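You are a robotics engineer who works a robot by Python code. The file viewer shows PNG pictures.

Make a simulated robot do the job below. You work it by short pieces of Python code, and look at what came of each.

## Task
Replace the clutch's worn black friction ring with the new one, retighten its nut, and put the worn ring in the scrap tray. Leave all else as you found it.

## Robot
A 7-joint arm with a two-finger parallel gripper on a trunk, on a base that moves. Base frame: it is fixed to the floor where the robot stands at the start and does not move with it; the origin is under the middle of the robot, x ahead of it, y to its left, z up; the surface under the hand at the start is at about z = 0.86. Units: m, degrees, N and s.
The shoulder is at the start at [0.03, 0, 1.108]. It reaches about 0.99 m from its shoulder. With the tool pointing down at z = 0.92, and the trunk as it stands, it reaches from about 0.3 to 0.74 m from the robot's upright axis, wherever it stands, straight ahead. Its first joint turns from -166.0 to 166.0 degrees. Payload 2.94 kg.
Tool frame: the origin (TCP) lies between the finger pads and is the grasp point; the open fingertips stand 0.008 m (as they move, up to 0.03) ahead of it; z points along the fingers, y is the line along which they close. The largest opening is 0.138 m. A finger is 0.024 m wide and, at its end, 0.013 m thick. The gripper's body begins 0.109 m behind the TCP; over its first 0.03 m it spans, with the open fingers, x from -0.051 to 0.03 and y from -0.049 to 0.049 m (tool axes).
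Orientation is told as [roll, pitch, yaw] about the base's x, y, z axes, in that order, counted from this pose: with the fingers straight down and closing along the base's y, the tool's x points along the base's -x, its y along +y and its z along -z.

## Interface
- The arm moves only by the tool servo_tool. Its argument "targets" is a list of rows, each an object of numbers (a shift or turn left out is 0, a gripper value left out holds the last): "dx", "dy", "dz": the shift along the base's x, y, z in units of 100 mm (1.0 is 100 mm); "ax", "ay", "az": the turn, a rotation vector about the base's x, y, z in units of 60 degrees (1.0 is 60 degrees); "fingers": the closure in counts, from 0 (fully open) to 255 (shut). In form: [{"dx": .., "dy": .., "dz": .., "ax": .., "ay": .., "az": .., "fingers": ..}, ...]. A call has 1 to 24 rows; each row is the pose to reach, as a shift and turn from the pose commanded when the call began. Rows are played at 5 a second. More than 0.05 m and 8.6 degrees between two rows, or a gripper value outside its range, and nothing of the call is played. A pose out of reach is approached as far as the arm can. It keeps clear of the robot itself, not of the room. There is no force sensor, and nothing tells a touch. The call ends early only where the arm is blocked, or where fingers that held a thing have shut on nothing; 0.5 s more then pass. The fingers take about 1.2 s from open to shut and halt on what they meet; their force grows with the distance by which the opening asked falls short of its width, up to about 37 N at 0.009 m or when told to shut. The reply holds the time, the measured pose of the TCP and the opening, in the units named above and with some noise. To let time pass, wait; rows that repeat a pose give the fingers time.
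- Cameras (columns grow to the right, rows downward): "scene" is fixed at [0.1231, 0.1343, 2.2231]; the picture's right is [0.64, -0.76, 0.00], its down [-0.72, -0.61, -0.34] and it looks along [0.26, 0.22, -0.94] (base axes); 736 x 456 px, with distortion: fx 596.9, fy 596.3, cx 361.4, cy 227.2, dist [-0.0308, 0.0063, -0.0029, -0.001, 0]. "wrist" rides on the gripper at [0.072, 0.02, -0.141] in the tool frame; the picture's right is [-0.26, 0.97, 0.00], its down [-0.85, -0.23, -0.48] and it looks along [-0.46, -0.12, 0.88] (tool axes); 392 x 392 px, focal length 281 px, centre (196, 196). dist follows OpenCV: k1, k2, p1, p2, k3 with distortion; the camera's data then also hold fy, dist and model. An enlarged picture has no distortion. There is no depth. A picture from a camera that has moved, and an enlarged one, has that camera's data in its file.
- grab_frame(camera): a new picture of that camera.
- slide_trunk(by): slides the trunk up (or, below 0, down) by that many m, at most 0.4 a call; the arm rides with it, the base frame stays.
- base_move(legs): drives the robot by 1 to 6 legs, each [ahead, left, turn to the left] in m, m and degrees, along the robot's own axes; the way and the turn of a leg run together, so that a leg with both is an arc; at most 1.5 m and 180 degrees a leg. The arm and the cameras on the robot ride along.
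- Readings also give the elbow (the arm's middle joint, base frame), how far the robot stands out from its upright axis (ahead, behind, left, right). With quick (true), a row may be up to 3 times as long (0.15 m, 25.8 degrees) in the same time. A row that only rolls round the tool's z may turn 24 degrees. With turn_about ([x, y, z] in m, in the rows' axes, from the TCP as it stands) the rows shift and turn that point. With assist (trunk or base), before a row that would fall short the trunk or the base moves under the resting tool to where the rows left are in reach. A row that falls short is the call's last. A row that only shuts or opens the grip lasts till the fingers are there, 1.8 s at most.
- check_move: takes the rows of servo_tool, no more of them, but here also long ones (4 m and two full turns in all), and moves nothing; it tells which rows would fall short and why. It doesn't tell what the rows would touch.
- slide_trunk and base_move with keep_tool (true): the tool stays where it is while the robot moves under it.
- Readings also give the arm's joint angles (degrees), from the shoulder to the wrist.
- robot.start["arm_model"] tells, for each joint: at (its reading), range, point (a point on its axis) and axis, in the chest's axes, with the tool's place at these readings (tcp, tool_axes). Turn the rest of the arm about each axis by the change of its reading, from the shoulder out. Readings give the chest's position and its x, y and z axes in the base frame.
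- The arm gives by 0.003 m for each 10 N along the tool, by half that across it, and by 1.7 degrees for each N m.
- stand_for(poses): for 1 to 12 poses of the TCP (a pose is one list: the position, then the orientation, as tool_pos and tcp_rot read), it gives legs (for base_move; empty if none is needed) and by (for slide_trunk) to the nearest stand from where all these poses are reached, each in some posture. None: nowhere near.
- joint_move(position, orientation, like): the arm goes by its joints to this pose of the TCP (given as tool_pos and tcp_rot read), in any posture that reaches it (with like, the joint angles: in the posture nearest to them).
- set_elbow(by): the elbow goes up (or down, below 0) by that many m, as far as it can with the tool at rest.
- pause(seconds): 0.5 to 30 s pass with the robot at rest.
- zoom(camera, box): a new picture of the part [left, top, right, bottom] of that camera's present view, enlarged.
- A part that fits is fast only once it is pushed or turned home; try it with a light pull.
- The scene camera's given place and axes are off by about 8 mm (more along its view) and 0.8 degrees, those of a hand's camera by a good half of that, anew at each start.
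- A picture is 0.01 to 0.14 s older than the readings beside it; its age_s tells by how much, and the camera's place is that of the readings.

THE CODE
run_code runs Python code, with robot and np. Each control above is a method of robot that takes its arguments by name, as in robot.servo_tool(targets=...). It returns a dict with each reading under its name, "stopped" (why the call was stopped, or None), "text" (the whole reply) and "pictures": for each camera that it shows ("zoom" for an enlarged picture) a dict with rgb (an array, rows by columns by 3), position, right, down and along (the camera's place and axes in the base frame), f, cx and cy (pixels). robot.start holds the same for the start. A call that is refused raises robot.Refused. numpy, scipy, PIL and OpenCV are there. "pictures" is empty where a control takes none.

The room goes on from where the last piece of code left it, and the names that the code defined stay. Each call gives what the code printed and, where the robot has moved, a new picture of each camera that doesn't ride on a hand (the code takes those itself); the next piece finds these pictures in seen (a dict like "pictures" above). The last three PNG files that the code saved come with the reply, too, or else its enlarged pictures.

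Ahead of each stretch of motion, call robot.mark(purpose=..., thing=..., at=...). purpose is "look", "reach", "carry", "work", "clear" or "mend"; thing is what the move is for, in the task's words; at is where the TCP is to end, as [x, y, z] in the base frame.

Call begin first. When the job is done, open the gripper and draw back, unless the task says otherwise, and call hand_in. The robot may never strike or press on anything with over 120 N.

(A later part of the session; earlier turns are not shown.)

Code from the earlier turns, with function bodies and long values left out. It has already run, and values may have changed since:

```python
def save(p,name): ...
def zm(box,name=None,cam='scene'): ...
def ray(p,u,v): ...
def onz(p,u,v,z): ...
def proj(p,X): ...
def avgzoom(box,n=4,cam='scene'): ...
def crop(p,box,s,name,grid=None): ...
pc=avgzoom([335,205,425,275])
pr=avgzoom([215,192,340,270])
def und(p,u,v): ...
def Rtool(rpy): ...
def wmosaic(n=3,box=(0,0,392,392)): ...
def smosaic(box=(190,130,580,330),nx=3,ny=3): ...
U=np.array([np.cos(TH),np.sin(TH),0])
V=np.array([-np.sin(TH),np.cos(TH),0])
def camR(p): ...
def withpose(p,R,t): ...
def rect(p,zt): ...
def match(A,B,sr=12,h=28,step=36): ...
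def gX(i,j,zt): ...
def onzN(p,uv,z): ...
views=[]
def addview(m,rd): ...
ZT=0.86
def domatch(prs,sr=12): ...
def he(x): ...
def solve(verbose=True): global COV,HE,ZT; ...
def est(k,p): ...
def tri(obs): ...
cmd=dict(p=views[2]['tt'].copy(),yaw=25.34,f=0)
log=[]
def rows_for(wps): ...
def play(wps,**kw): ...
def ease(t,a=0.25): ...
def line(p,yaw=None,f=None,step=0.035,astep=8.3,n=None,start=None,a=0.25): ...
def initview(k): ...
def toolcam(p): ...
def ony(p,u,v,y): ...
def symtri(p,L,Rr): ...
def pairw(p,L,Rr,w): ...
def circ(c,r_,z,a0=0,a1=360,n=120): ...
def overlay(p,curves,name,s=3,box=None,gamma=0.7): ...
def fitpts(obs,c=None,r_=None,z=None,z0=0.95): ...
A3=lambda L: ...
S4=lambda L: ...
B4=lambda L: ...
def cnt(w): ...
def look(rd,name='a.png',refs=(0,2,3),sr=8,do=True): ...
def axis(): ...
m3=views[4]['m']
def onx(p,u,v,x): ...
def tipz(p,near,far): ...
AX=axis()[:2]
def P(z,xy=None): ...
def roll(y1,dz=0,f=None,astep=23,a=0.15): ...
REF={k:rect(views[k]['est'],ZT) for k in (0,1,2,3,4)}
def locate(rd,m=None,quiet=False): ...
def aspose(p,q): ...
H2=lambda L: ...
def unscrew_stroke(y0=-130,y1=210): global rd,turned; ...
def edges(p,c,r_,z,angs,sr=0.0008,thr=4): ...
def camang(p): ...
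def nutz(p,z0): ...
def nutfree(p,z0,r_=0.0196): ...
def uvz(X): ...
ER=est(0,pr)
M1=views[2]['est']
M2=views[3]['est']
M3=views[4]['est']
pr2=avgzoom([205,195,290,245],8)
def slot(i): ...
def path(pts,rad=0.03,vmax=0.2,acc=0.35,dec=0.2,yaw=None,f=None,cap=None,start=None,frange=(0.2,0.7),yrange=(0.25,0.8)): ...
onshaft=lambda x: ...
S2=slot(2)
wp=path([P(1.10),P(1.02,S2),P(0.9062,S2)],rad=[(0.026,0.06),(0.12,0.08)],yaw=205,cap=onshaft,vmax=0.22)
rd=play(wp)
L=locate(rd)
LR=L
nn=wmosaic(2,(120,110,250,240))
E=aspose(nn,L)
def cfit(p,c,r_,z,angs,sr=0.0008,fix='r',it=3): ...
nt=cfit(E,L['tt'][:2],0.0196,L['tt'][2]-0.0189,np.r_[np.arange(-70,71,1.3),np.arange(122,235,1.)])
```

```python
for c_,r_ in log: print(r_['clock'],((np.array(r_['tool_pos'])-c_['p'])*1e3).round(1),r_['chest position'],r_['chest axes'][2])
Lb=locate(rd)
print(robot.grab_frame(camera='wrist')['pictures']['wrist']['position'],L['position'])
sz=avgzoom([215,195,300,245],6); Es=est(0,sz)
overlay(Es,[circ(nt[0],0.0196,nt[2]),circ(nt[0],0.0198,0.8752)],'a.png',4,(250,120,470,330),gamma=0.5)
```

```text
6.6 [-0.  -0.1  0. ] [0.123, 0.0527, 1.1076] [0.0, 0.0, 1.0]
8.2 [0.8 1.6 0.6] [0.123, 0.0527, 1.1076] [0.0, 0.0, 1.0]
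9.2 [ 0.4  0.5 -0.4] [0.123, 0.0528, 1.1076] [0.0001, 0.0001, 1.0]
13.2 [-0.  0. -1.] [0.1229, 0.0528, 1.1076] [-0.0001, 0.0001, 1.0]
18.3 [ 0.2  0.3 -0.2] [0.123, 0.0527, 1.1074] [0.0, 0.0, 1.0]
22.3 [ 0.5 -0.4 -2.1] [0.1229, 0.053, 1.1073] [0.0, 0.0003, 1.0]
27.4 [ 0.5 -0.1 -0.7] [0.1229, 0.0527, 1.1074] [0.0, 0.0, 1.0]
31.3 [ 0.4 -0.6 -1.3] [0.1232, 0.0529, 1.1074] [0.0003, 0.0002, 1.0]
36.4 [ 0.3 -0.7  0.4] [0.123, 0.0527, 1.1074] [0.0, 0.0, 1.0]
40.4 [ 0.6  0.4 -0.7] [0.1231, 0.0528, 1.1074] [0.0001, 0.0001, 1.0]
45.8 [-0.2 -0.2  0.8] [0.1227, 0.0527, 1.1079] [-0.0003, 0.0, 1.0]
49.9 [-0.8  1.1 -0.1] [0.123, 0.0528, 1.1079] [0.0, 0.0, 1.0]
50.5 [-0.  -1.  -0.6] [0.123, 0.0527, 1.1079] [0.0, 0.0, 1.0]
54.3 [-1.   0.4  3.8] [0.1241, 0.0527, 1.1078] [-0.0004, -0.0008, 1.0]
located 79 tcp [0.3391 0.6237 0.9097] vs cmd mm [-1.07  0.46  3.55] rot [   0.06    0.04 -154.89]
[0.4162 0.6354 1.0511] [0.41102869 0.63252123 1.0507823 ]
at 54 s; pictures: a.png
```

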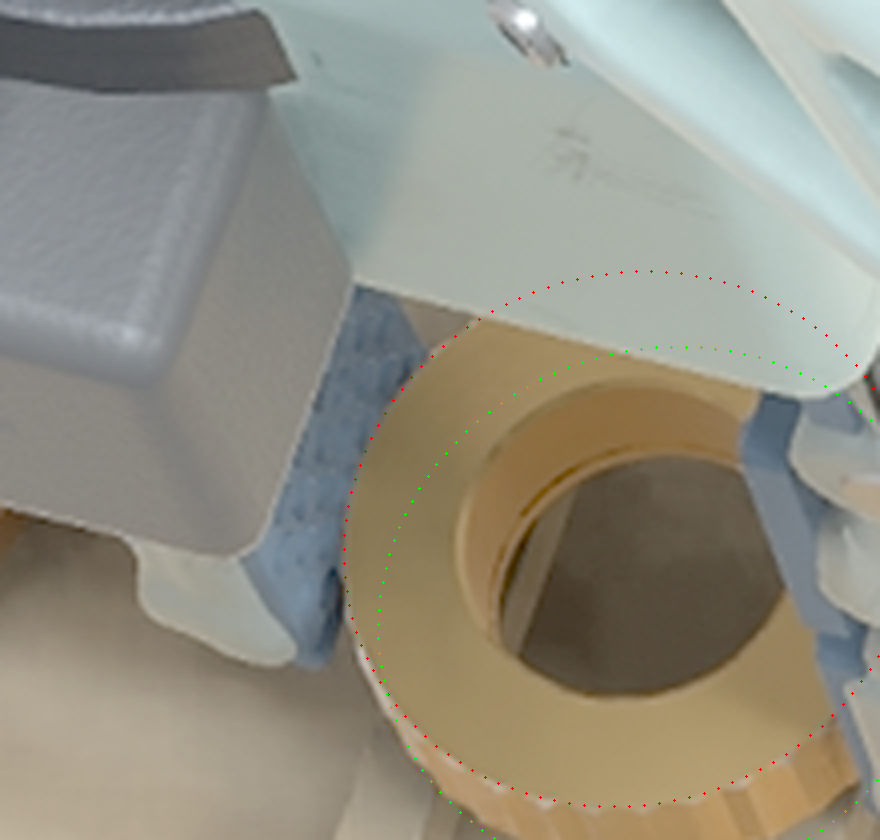

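```python
REF[5]=rect(LR,ZT)
NUT=nt
rg=cfit(LR,slot(3),0.026,0.8812,np.r_[np.arange(20,190,1.5)],sr=0.002); print('new ring',rg,uvz(np.r_[rg[0],rg[2]]))
Er2=est(0,pr2); e1=edges(LR,rg[0],0.026,rg[2],np.arange(0,180,1.5),0.0005); e2=edges(Er2,rg[0],0.026,rg[2],np.arange(0,360,2),0.0008,thr=2)
rg=fitpts([(LR,e1),(Er2,e2)],z0=0.881); print(rg,uvz(np.r_[rg[0],rg[2]]))
robot.mark(purpose='clear',thing='nut',at=[float(S2[0]),float(S2[1]),0.909])
rd=play([(P(0.909,S2),205,255),(P(0.909,S2),205,cnt(0.050))])
nn=wmosaic(2,(120,110,250,240)); save(nn,'b.png')
robot.mark(purpose='reach',thing='blue spring',at=[float(AX[0]),float(AX[1]),0.9835])
wp=path([P(1.04,S2),P(1.11),P(0.9835)],rad=[(0.10,0.12),(0.07,0.035)],f=cnt(0.066),vmax=0.22); print(len(wp))
rd=play(wp)
L=locate(rd); nn=wmosaic(2,(120,110,250,240)); E=aspose(nn,L); crop(nn,(0,0,784,784),2,'a.png',40)
sp=cfit(E,AX,0.026,0.9603,np.r_[np.arange(-60,61,1.3),np.arange(122,150,1.),np.arange(-150,-122,1.)]); print(sp)
```

```text
new ring (array([0.3099 , 0.68697]), 0.026, 0.8808, 0.029) [0.5712 0.4916 0.8808]
(array([0.30992, 0.68703]), 0.02599, 0.88083, 0.058) [0.5712 0.4917 0.8808]
t 55.4 cmd [0.3402 0.6233 0.909 ] 205 163 | err mm [-0.5 -0.4  1. ] rot [0.1, 0.0, -154.9] w 0.0495 q [-28.5, 47.5, 28.6, 78.5, -24.1, 60.0, -118.5] 
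16
t 59.0 cmd [0.4792 0.3738 0.9835] 205.0 133 | err mm [-0.6 -0.1  0. ] rot [0.2, -0.3, -154.9] w 0.0656 q [6.8, 21.3, 30.0, 107.7, -13.0, 54.6, -150.7] 
located 264 tcp [0.4786 0.3742 0.9832] vs cmd mm [-0.56  0.4  -0.3 ] rot [   0.18   -0.17 -154.87]
(array([0.47937, 0.3739 ]), 0.026, 0.96108, 0.056)
at 59 s; pictures: scene, b.png, a.png
```

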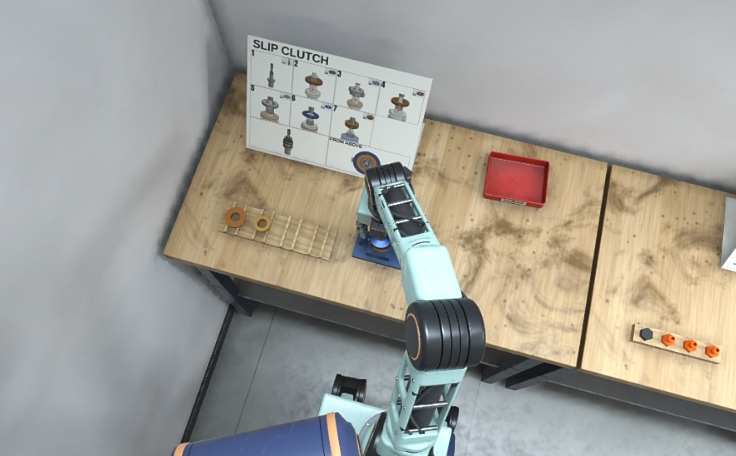

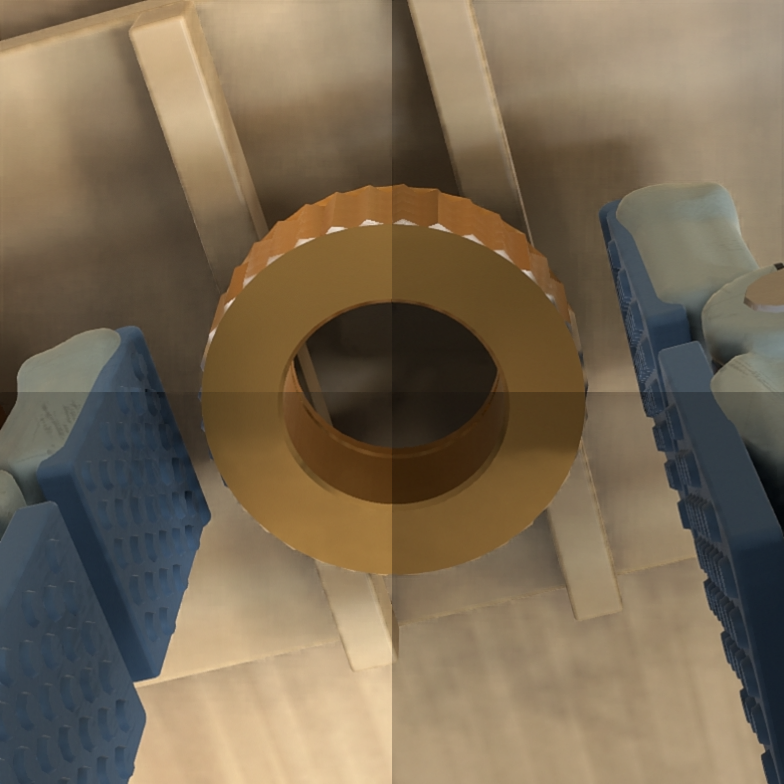

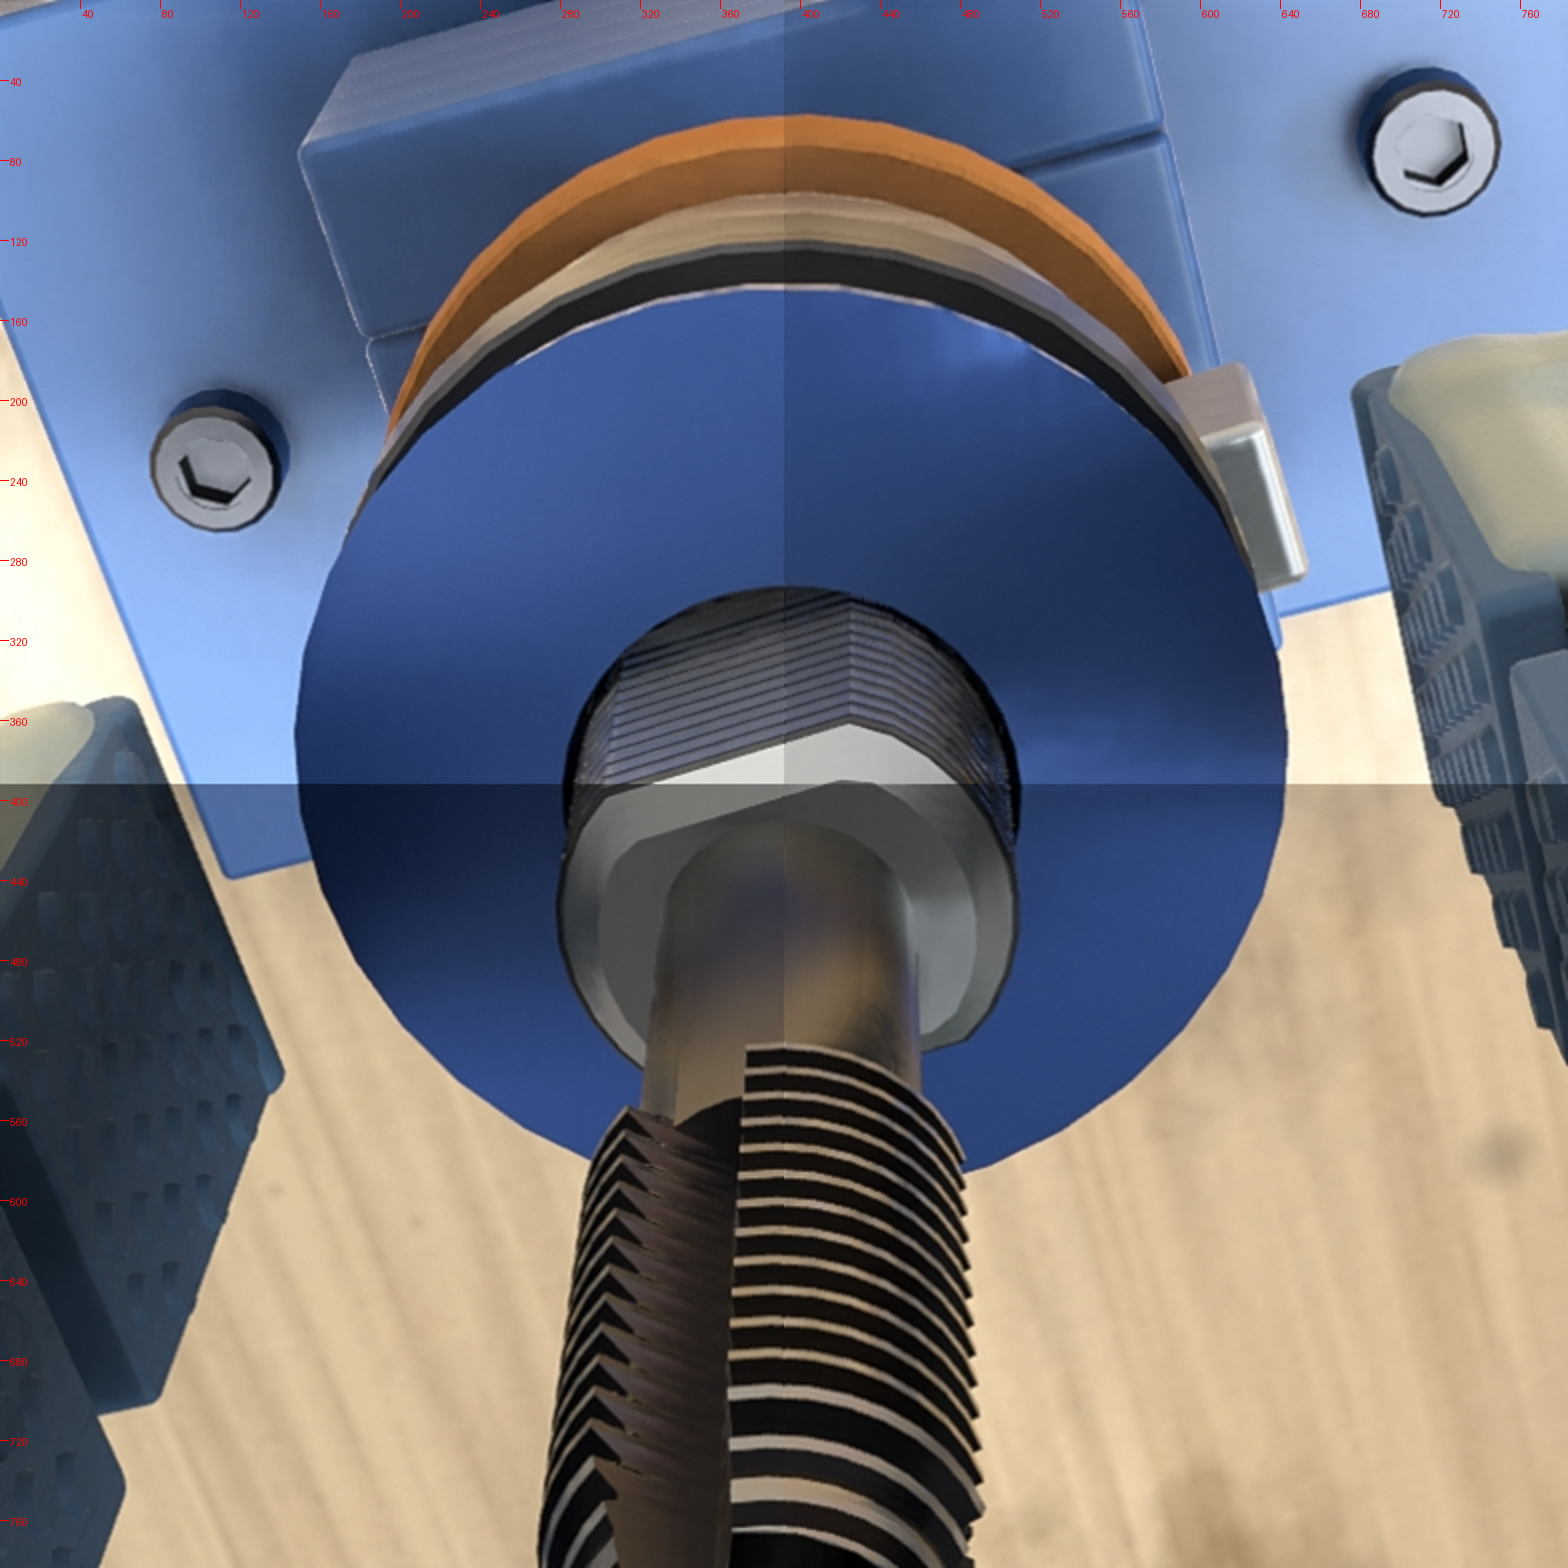

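```python
Lsp0=L; Esp0=E
rd=play([(P(0.9835)+[0.0003,-0.0002,0],205,cnt(0.044))])
Lg=locate(rd); nn=wmosaic(2,(120,110,250,240)); save(nn,'b.png')
ANG=np.r_[np.arange(-55,56,1.3),np.arange(130,152,1.),np.arange(-152,-130,1.)]
print(cfit(aspose(nn,Lg),AX,0.026,0.961,ANG))
assert 0.048<rd['grip_width']<0.054
S1=slot(1)
robot.mark(purpose='carry',thing='blue spring',at=[float(S1[0]),float(S1[1]),0.901])
wp=path([cmd['p']+[0,0,0.112],P(1.02,S1),P(0.9013,S1)],rad=[(0.024,0.06),(0.10,0.08)],cap=onshaft,vmax=0.22); print(len(wp))
rd=play(wp); print(rd['chest axes'][2])
L=locate(rd); nn=wmosaic(2,(120,110,250,240)); E=aspose(nn,L); crop(nn,(0,0,784,784),2,'a.png',40)
ANG2=np.r_[np.arange(-55,56,1.3),np.arange(130,230,1.3)]
sp=cfit(E,L['tt'][:2],0.026,L['tt'][2]-0.0222,ANG2,sr=0.0015); print(sp,uvz(np.r_[sp[0],sp[2]]))
```

```text
t 60.2 cmd [0.4795 0.3736 0.9835] 205 174 | err mm [-0.6 -0.4  0.1] rot [0.1, -0.3, -154.9] w 0.0518 q [7.0, 21.3, 30.0, 107.7, -13.0, 54.6, -150.9] 
located 270 tcp [0.4789 0.3737 0.9833] vs cmd mm [-0.56  0.17 -0.16] rot [   0.13   -0.2  -154.87]
(array([0.47961, 0.37363]), 0.026, 0.96122, 0.076)
20
t 64.5 cmd [0.3698 0.5598 0.9013] 205.0 174 | err mm [ 0.6 -0.1  0.3] rot [-0.1, 0.0, -154.8] w 0.0518 q [-20.9, 41.2, 28.4, 91.7, -23.0, 53.0, -122.4] 
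[-0.0001, -0.0002, 1.0]
located 87 tcp [0.3688 0.5596 0.9009] vs cmd mm [-0.95 -0.26 -0.37] rot [  -0.1    -0.04 -154.91]
(array([0.36932, 0.55963]), 0.026, 0.87865, 0.052) [0.5712 0.3511 0.8786]
at 65 s; pictures: scene, b.png, a.png
```

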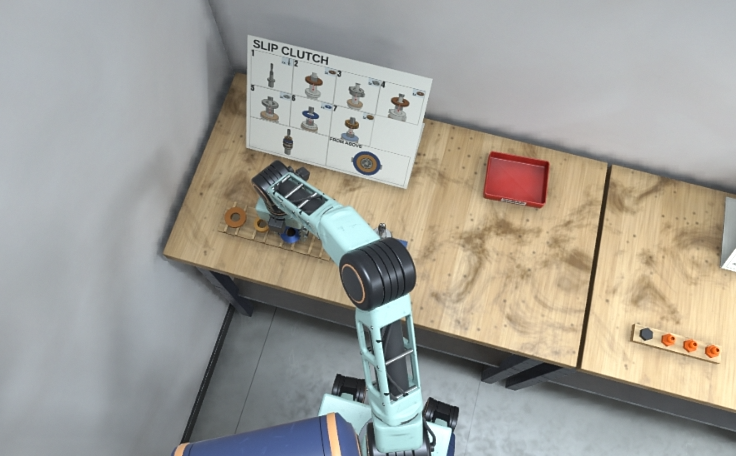

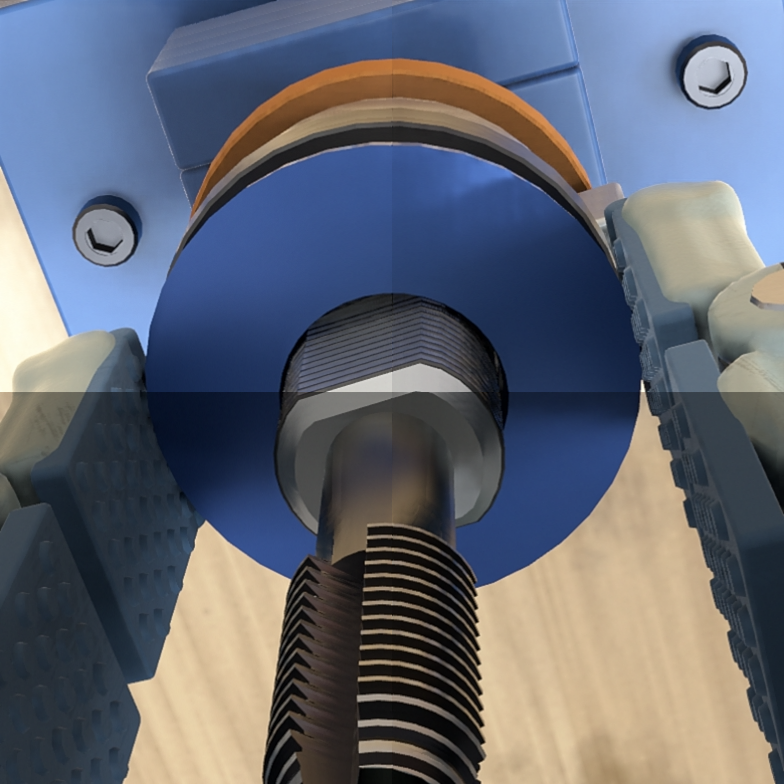

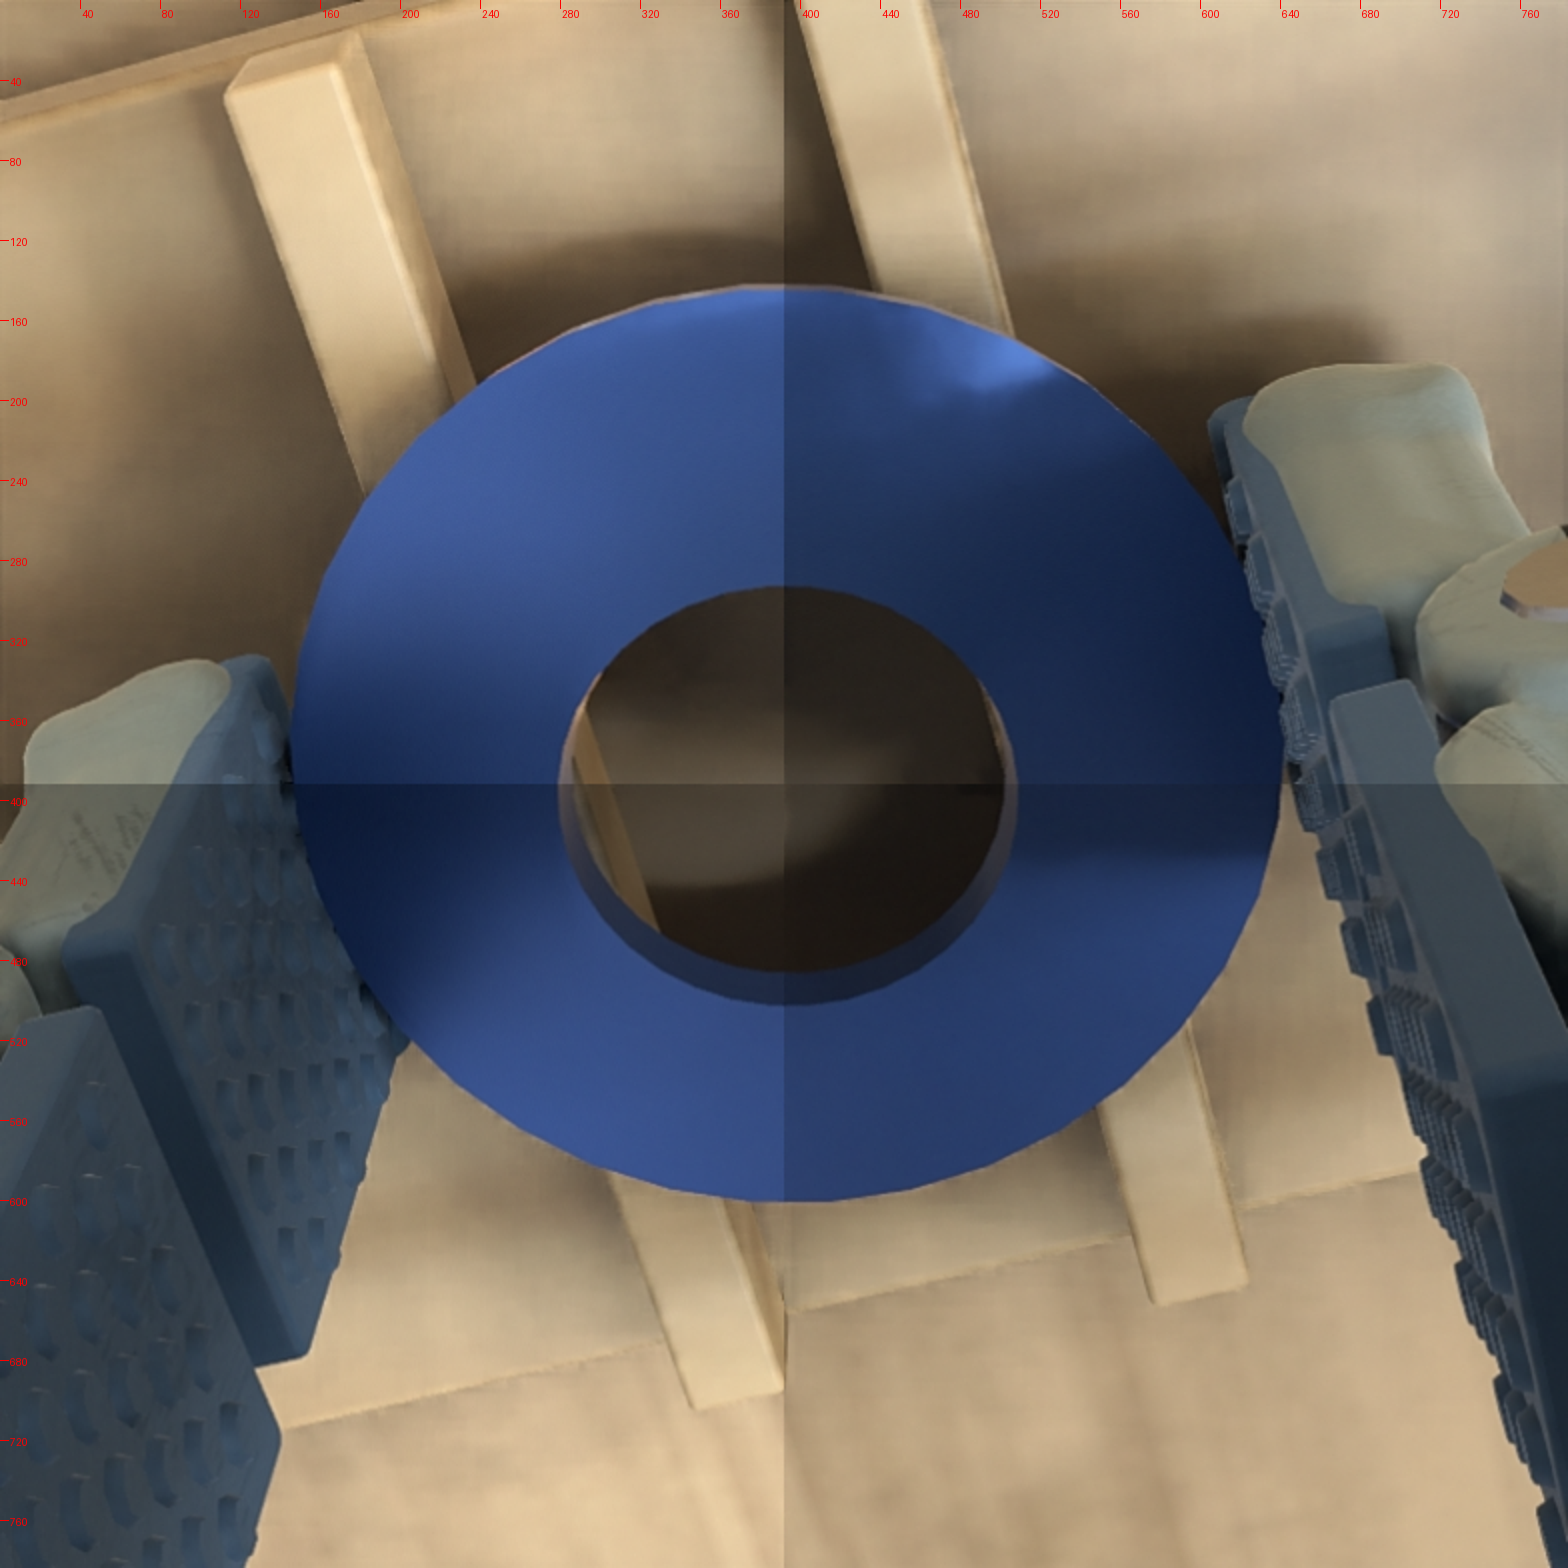

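```python
robot.mark(purpose='clear',thing='blue spring',at=[float(S1[0]),float(S1[1]),0.901])
rd=play([(cmd['p'],205,cnt(0.061))])
L=locate(rd); nn=wmosaic(2,(120,110,250,240)); E=aspose(nn,L); save(L,'b.png')
SPR=cfit(E,sp[0],0.026,sp[2],ANG2,sr=0.0015); print('spring',SPR); Lspr=L
NUT=cfit(L,NUT[0],0.0196,NUT[2],np.arange(30,190,1.5)); print('nut',NUT)
robot.mark(purpose='reach',thing='pressure plate',at=[float(AX[0]),float(AX[1]),0.9813])
wp=path([P(1.04,S1),P(1.11),P(0.9813)],rad=[(0.10,0.10),(0.06,0.035)],vmax=0.22); print(len(wp))
rd=play(wp)
L=locate(rd); nn=wmosaic(2,(120,110,250,240)); E=aspose(nn,L); crop(nn,(0,0,784,784),2,'a.png',40)
```

```text
t 65.1 cmd [0.3698 0.5598 0.9013] 205 142 | err mm [ 0.3 -0.8 -1.8] rot [0.0, 0.0, -154.8] w 0.0606 q [-20.9, 41.2, 28.4, 91.8, -23.0, 52.9, -122.4] 
located 90 tcp [0.3688 0.5595 0.8996] vs cmd mm [-0.97 -0.29 -1.69] rot [  -0.01   -0.05 -154.91]
spring (array([0.36922, 0.55956]), 0.026, 0.87833, 0.052)
nut (array([0.34002, 0.62292]), 0.0196, 0.89154, 0.052)
15
t 68.6 cmd [0.4792 0.3738 0.9813] 205.0 142 | err mm [-0.7 -1.2 -0.6] rot [-0.1, -0.1, -154.8] w 0.0606 q [6.8, 21.3, 29.8, 108.1, -12.8, 53.9, -150.9] 
located 259 tcp [0.4783 0.3739 0.9802] vs cmd mm [-0.9   0.09 -1.06] rot [  -0.05   -0.07 -154.91]
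at 69 s; pictures: scene, b.png, a.png
```

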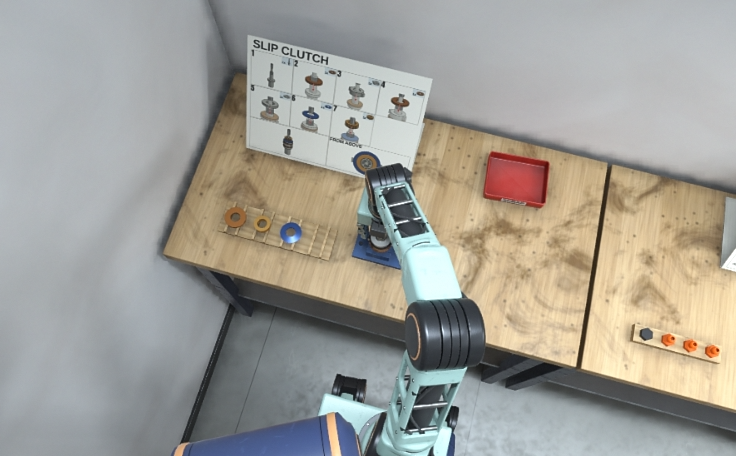

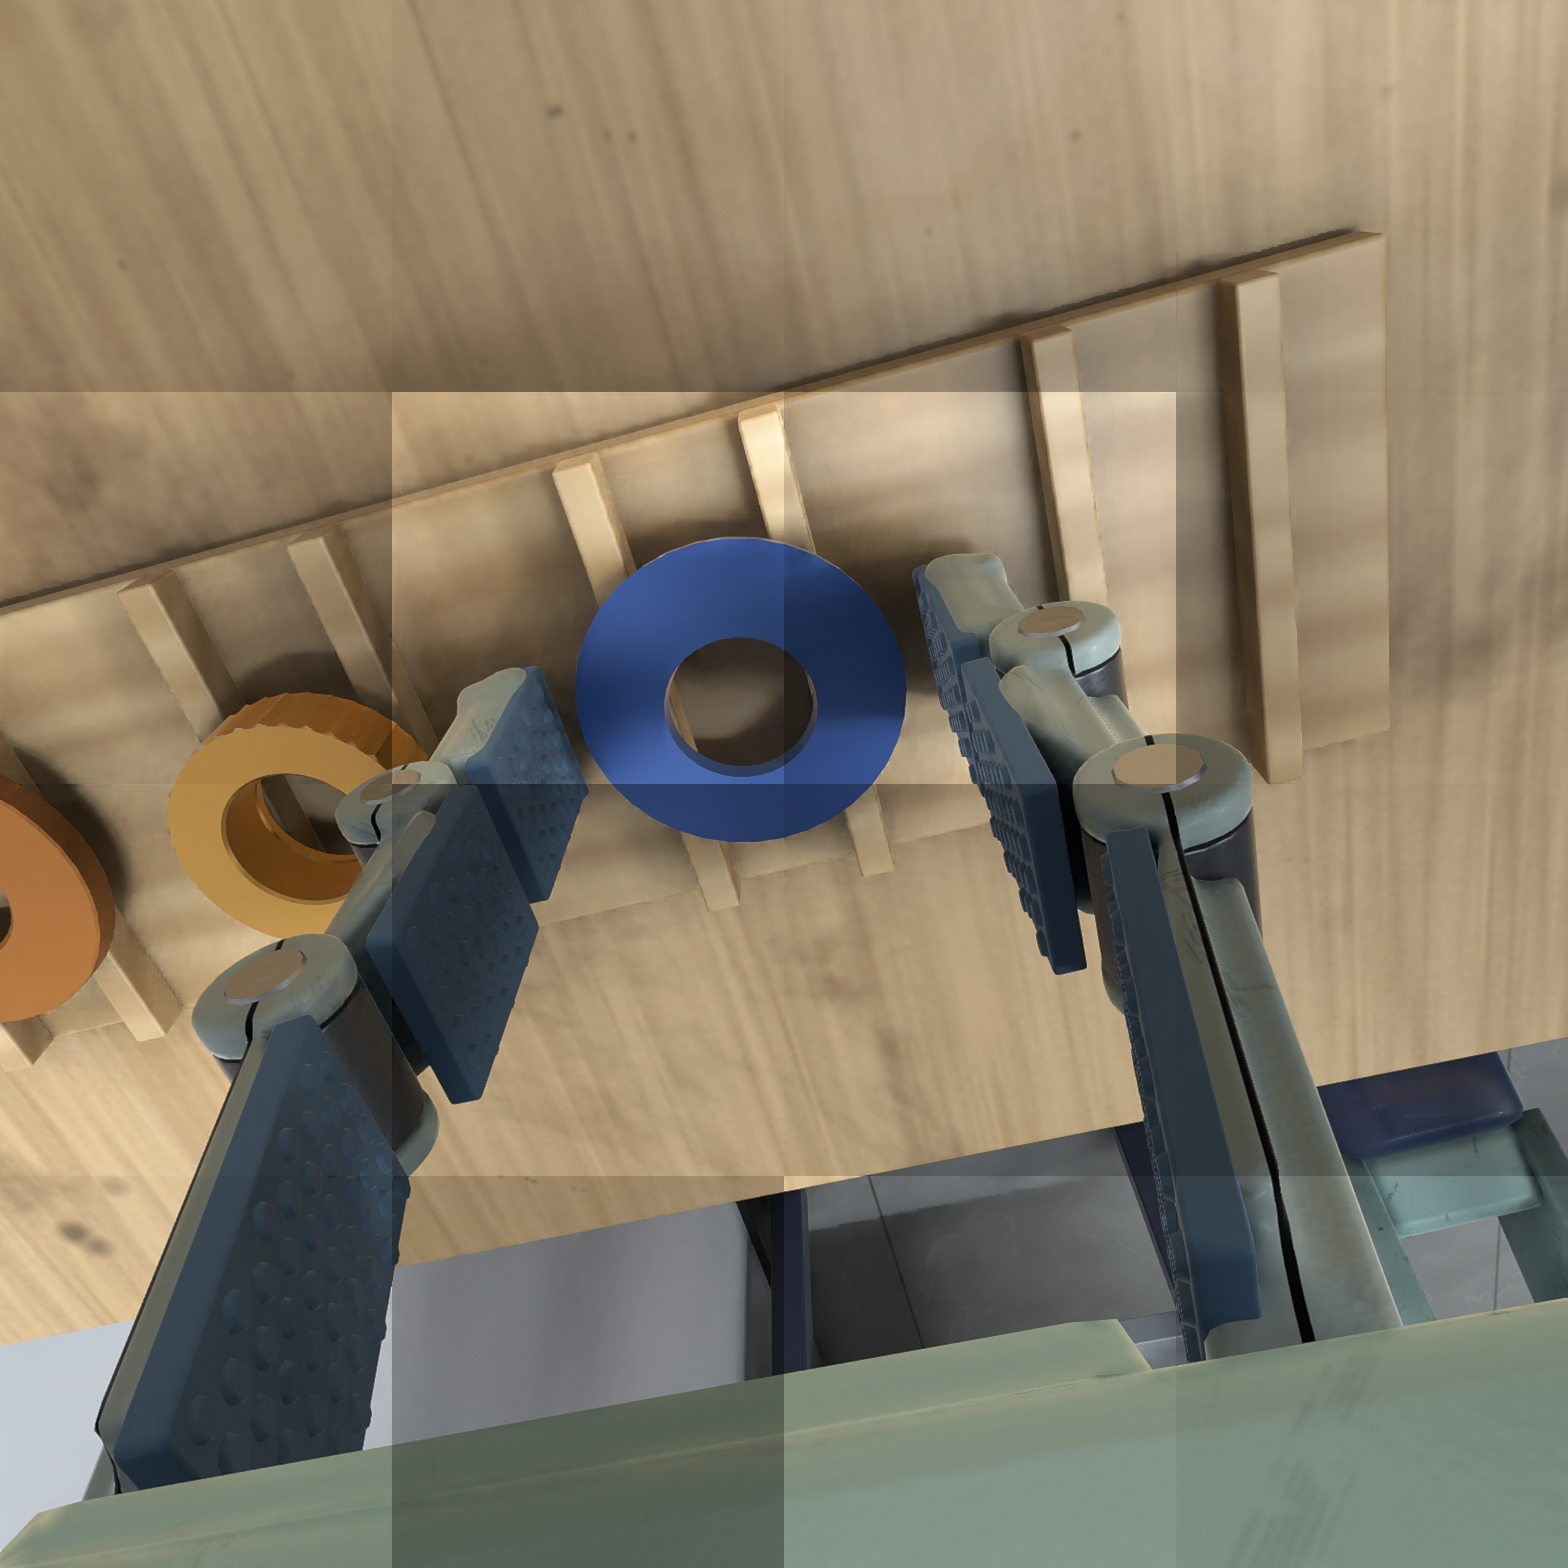

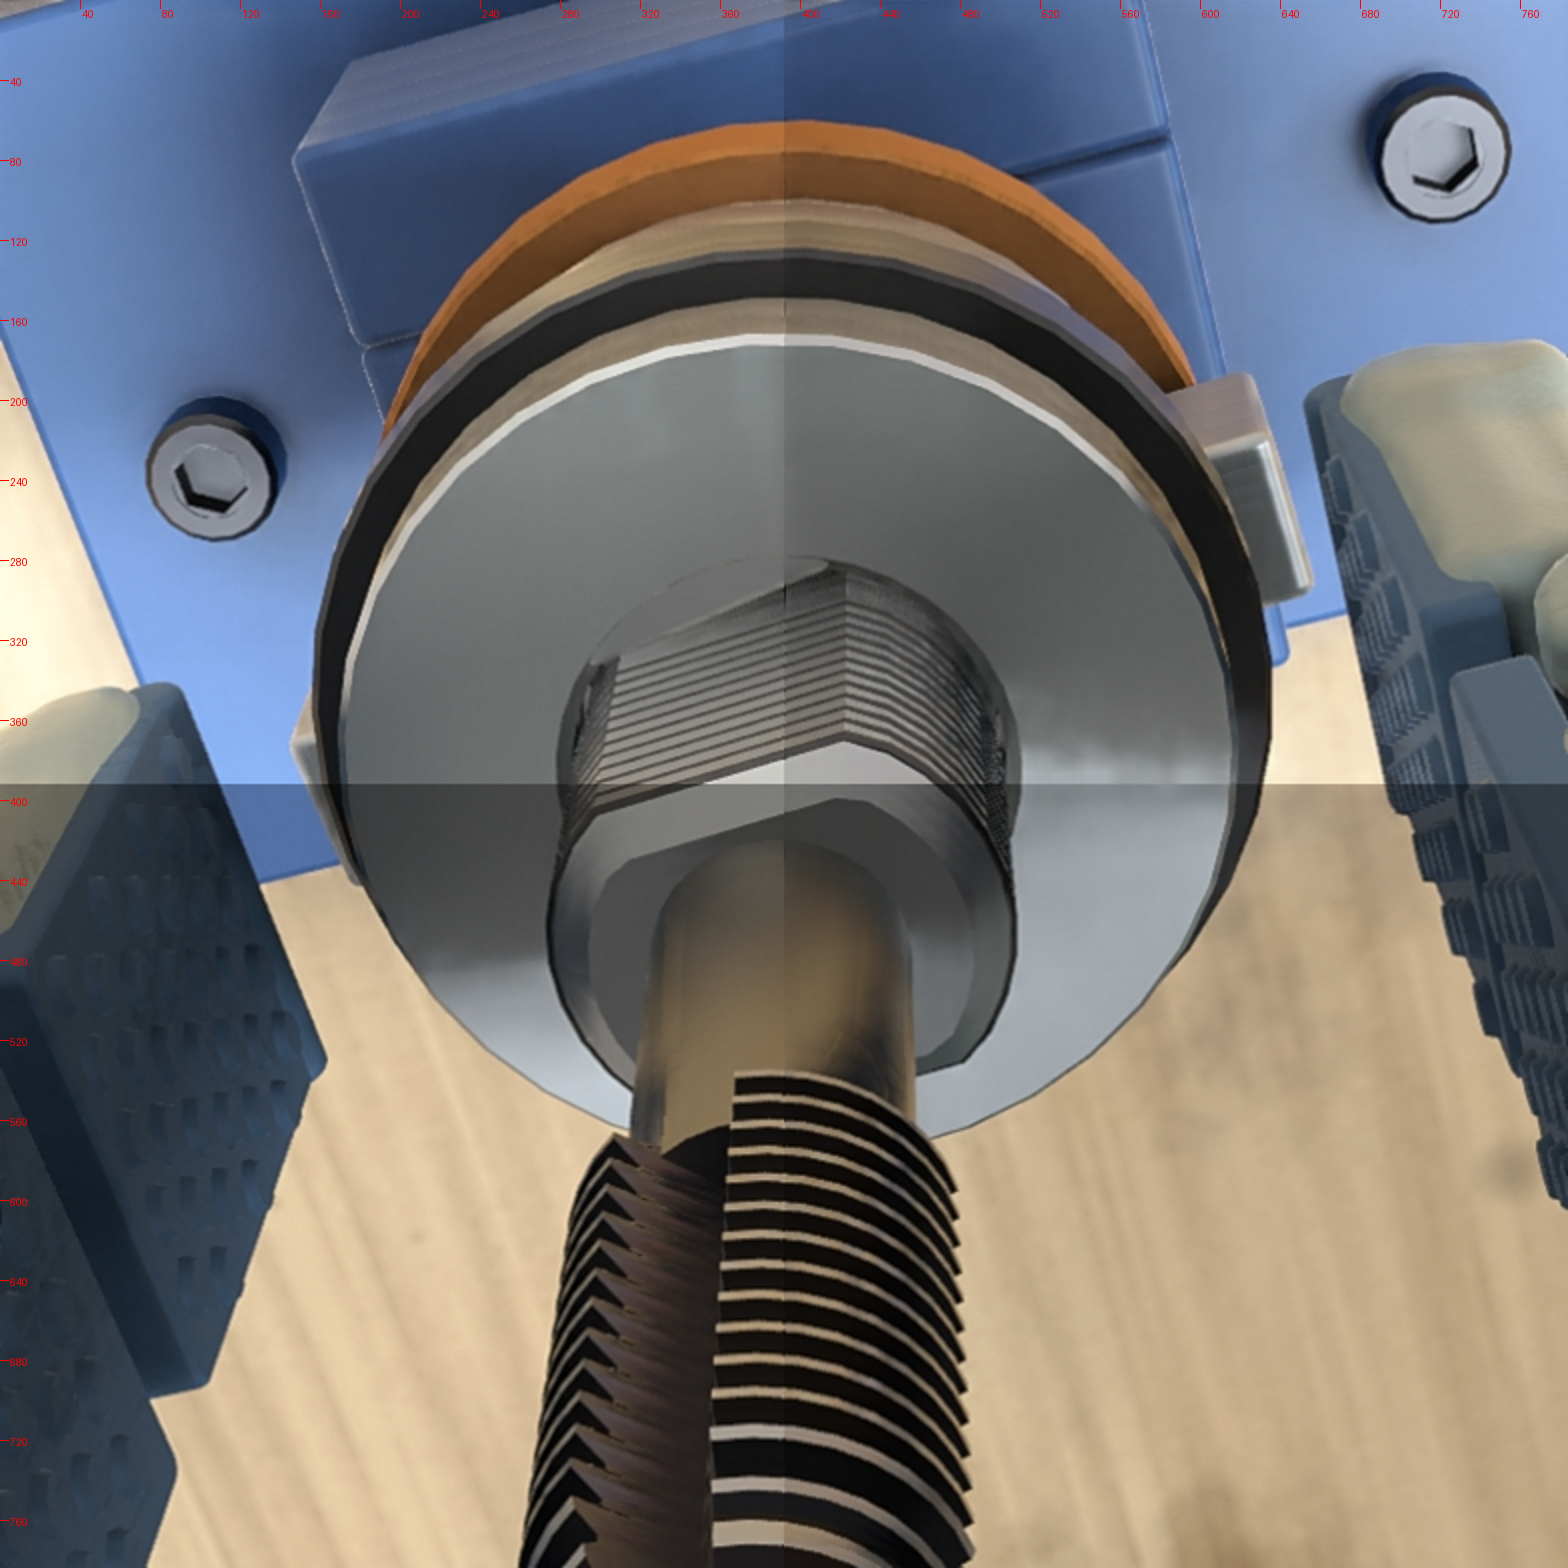

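```python
Lpl0=L;Epl0=E
sz=avgzoom([335,205,425,275],6); Es=est(0,sz); crop(sz,(280,130,480,320),5,'b.png',20)
pts=H2([(790,346),(346,700),(1229,700),(500,1058),(1090,1053),(620,1124),(960,1130),(1000,390),(560,398)])
for r_ in (0.0235,0.0236,0.024): print(fitpts([(E,pts)],r_=r_,z0=0.957))
print(fitpts([(E,pts)],c=AX,z0=0.957))
pb=H2([(790,298),(560,352),(1000,345),(1150,462),(430,470)])
print('plate bottom',fitpts([(E,pb)],r_=0.024,z0=0.951),fitpts([(E,pb)],r_=0.024,c=AX,z0=0.951))
pk=H2([(790,248),(312,700),(1272,700),(1200,470),(500,340),(1240,860)])
print('black',fitpts([(E,pk)],r_=0.026,z0=0.951),fitpts([(E,pk)],r_=0.026,c=AX,z0=0.951))
print(onx(nn,181/2,685/2,0.0119),onx(nn,1303/2,392/2,0.0119),onx(nn,328/2,1062/2,-0.0119))
print('lug',tri([(E,1268/2,440/2),(est(0,pc),260+787/4,100+517/4)]))
```

```text
(array([0.47803, 0.37375]), 0.0235, 0.95603, 0.067)
(array([0.47772, 0.37371]), 0.0236, 0.95533, 0.067)
(array([0.47648, 0.37356]), 0.024, 0.95252, 0.068)
(array([0.47921, 0.37378]), 0.02312, 0.95868, 0.111)
plate bottom (array([0.47877, 0.37362]), 0.024, 0.95221, 0.069) (array([0.47921, 0.37378]), 0.024, 0.95387, 0.061)
black (array([0.47866, 0.3738 ]), 0.026, 0.95066, 0.041) (array([0.47921, 0.37378]), 0.026, 0.9518, 0.211)
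[ 11.9 -30.2  27.2] [11.9 30.7 28.2] [-11.9 -30.4  27.6]
lug (array([0.49600713, 0.35009164, 0.94089331]), [array([ 2. , -0.7]), array([-0.7, -0.1])])
at 69 s; pictures: b.png
```

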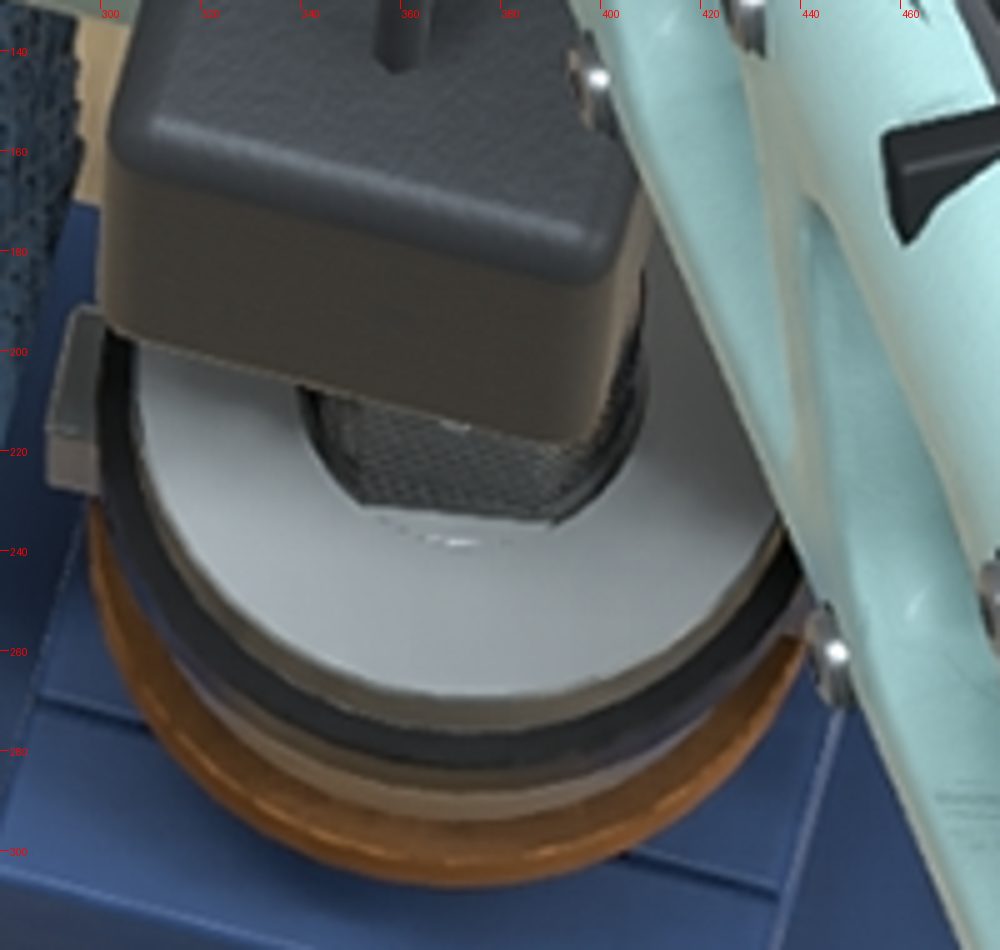

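```python
S5=lambda L:np.array(L)/5+[280,130]
print(fitpts([(E,pts),(Es,S5([(140,400),(470,697),(250,615),(690,620),(770,520)]))],z0=0.957))
print(fitpts([(E,pb),(Es,S5([(470,730),(240,640),(700,645)]))],z0=0.951))
a_,b_=onz(Es,*S5([360,505]),0.958),onz(Es,*S5([555,522]),0.958); print('plate flat dir',np.degrees(np.arctan2(*(a_-b_)[1::-1]))-90)
a_,b_=onz(E,*H2([600,812]),0.977),onz(E,*H2([845,741]),0.977); print('shaft flat dir',np.degrees(np.arctan2(*(a_-b_)[1::-1]))-90)
rd=play([(cmd['p']+[0.0007,0,0.0009],205,cnt(0.039))])
Lg=locate(rd); nn=wmosaic(2,(120,110,250,240)); save(nn,'b.png')
assert 0.044<rd['grip_width']<0.0495
S0=slot(0); zpl=0.875+(Lg['tt'][2]-0.951)+0.001
robot.mark(purpose='carry',thing='pressure plate',at=[float(S0[0]),float(S0[1]),float(zpl)])
wp=path([cmd['p']+[0,0,0.118],P(1.05,S0),P(zpl,S0)],rad=[(0.024,0.05),(0.07,0.09)],cap=onshaft,vmax=0.22); print(len(wp))
rd=play(wp); print(rd['chest axes'][2])
L=locate(rd); nn=wmosaic(2,(120,110,250,240)); E=aspose(nn,L); crop(nn,(0,0,784,784),2,'a.png',40)
```

```text
(array([0.47909, 0.37395]), 0.02311, 0.95856, 0.09)
(array([0.47927, 0.37381]), 0.02366, 0.95268, 0.094)
plate flat dir 35.46606541864628
shaft flat dir 27.512475760324023
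t 69.2 cmd [0.4799 0.3738 0.9822] 205 183 | err mm [-0.4 -0.4 -1.2] rot [-0.1, 0.0, -154.8] w 0.0463 q [7.0, 21.3, 29.9, 107.9, -12.8, 54.2, -151.0] 
located 281 tcp [0.4792 0.3739 0.9817] vs cmd mm [-0.72  0.15 -0.54] rot [  -0.08   -0.05 -154.9 ]
19
t 73.4 cmd [0.3993 0.4964 0.9067] 205.0 183 | err mm [ 0.3  0.4 -0.4] rot [-0.1, 0.0, -154.8] w 0.0463 q [-13.0, 35.2, 28.6, 101.5, -21.4, 48.7, -128.4] 
[0.0, 0.0, 1.0]
located 155 tcp [0.3992 0.4969 0.9056] vs cmd mm [-0.17  0.53 -1.09] rot [  -0.06   -0.05 -154.83]
at 73 s; pictures: scene, b.png, a.png
```

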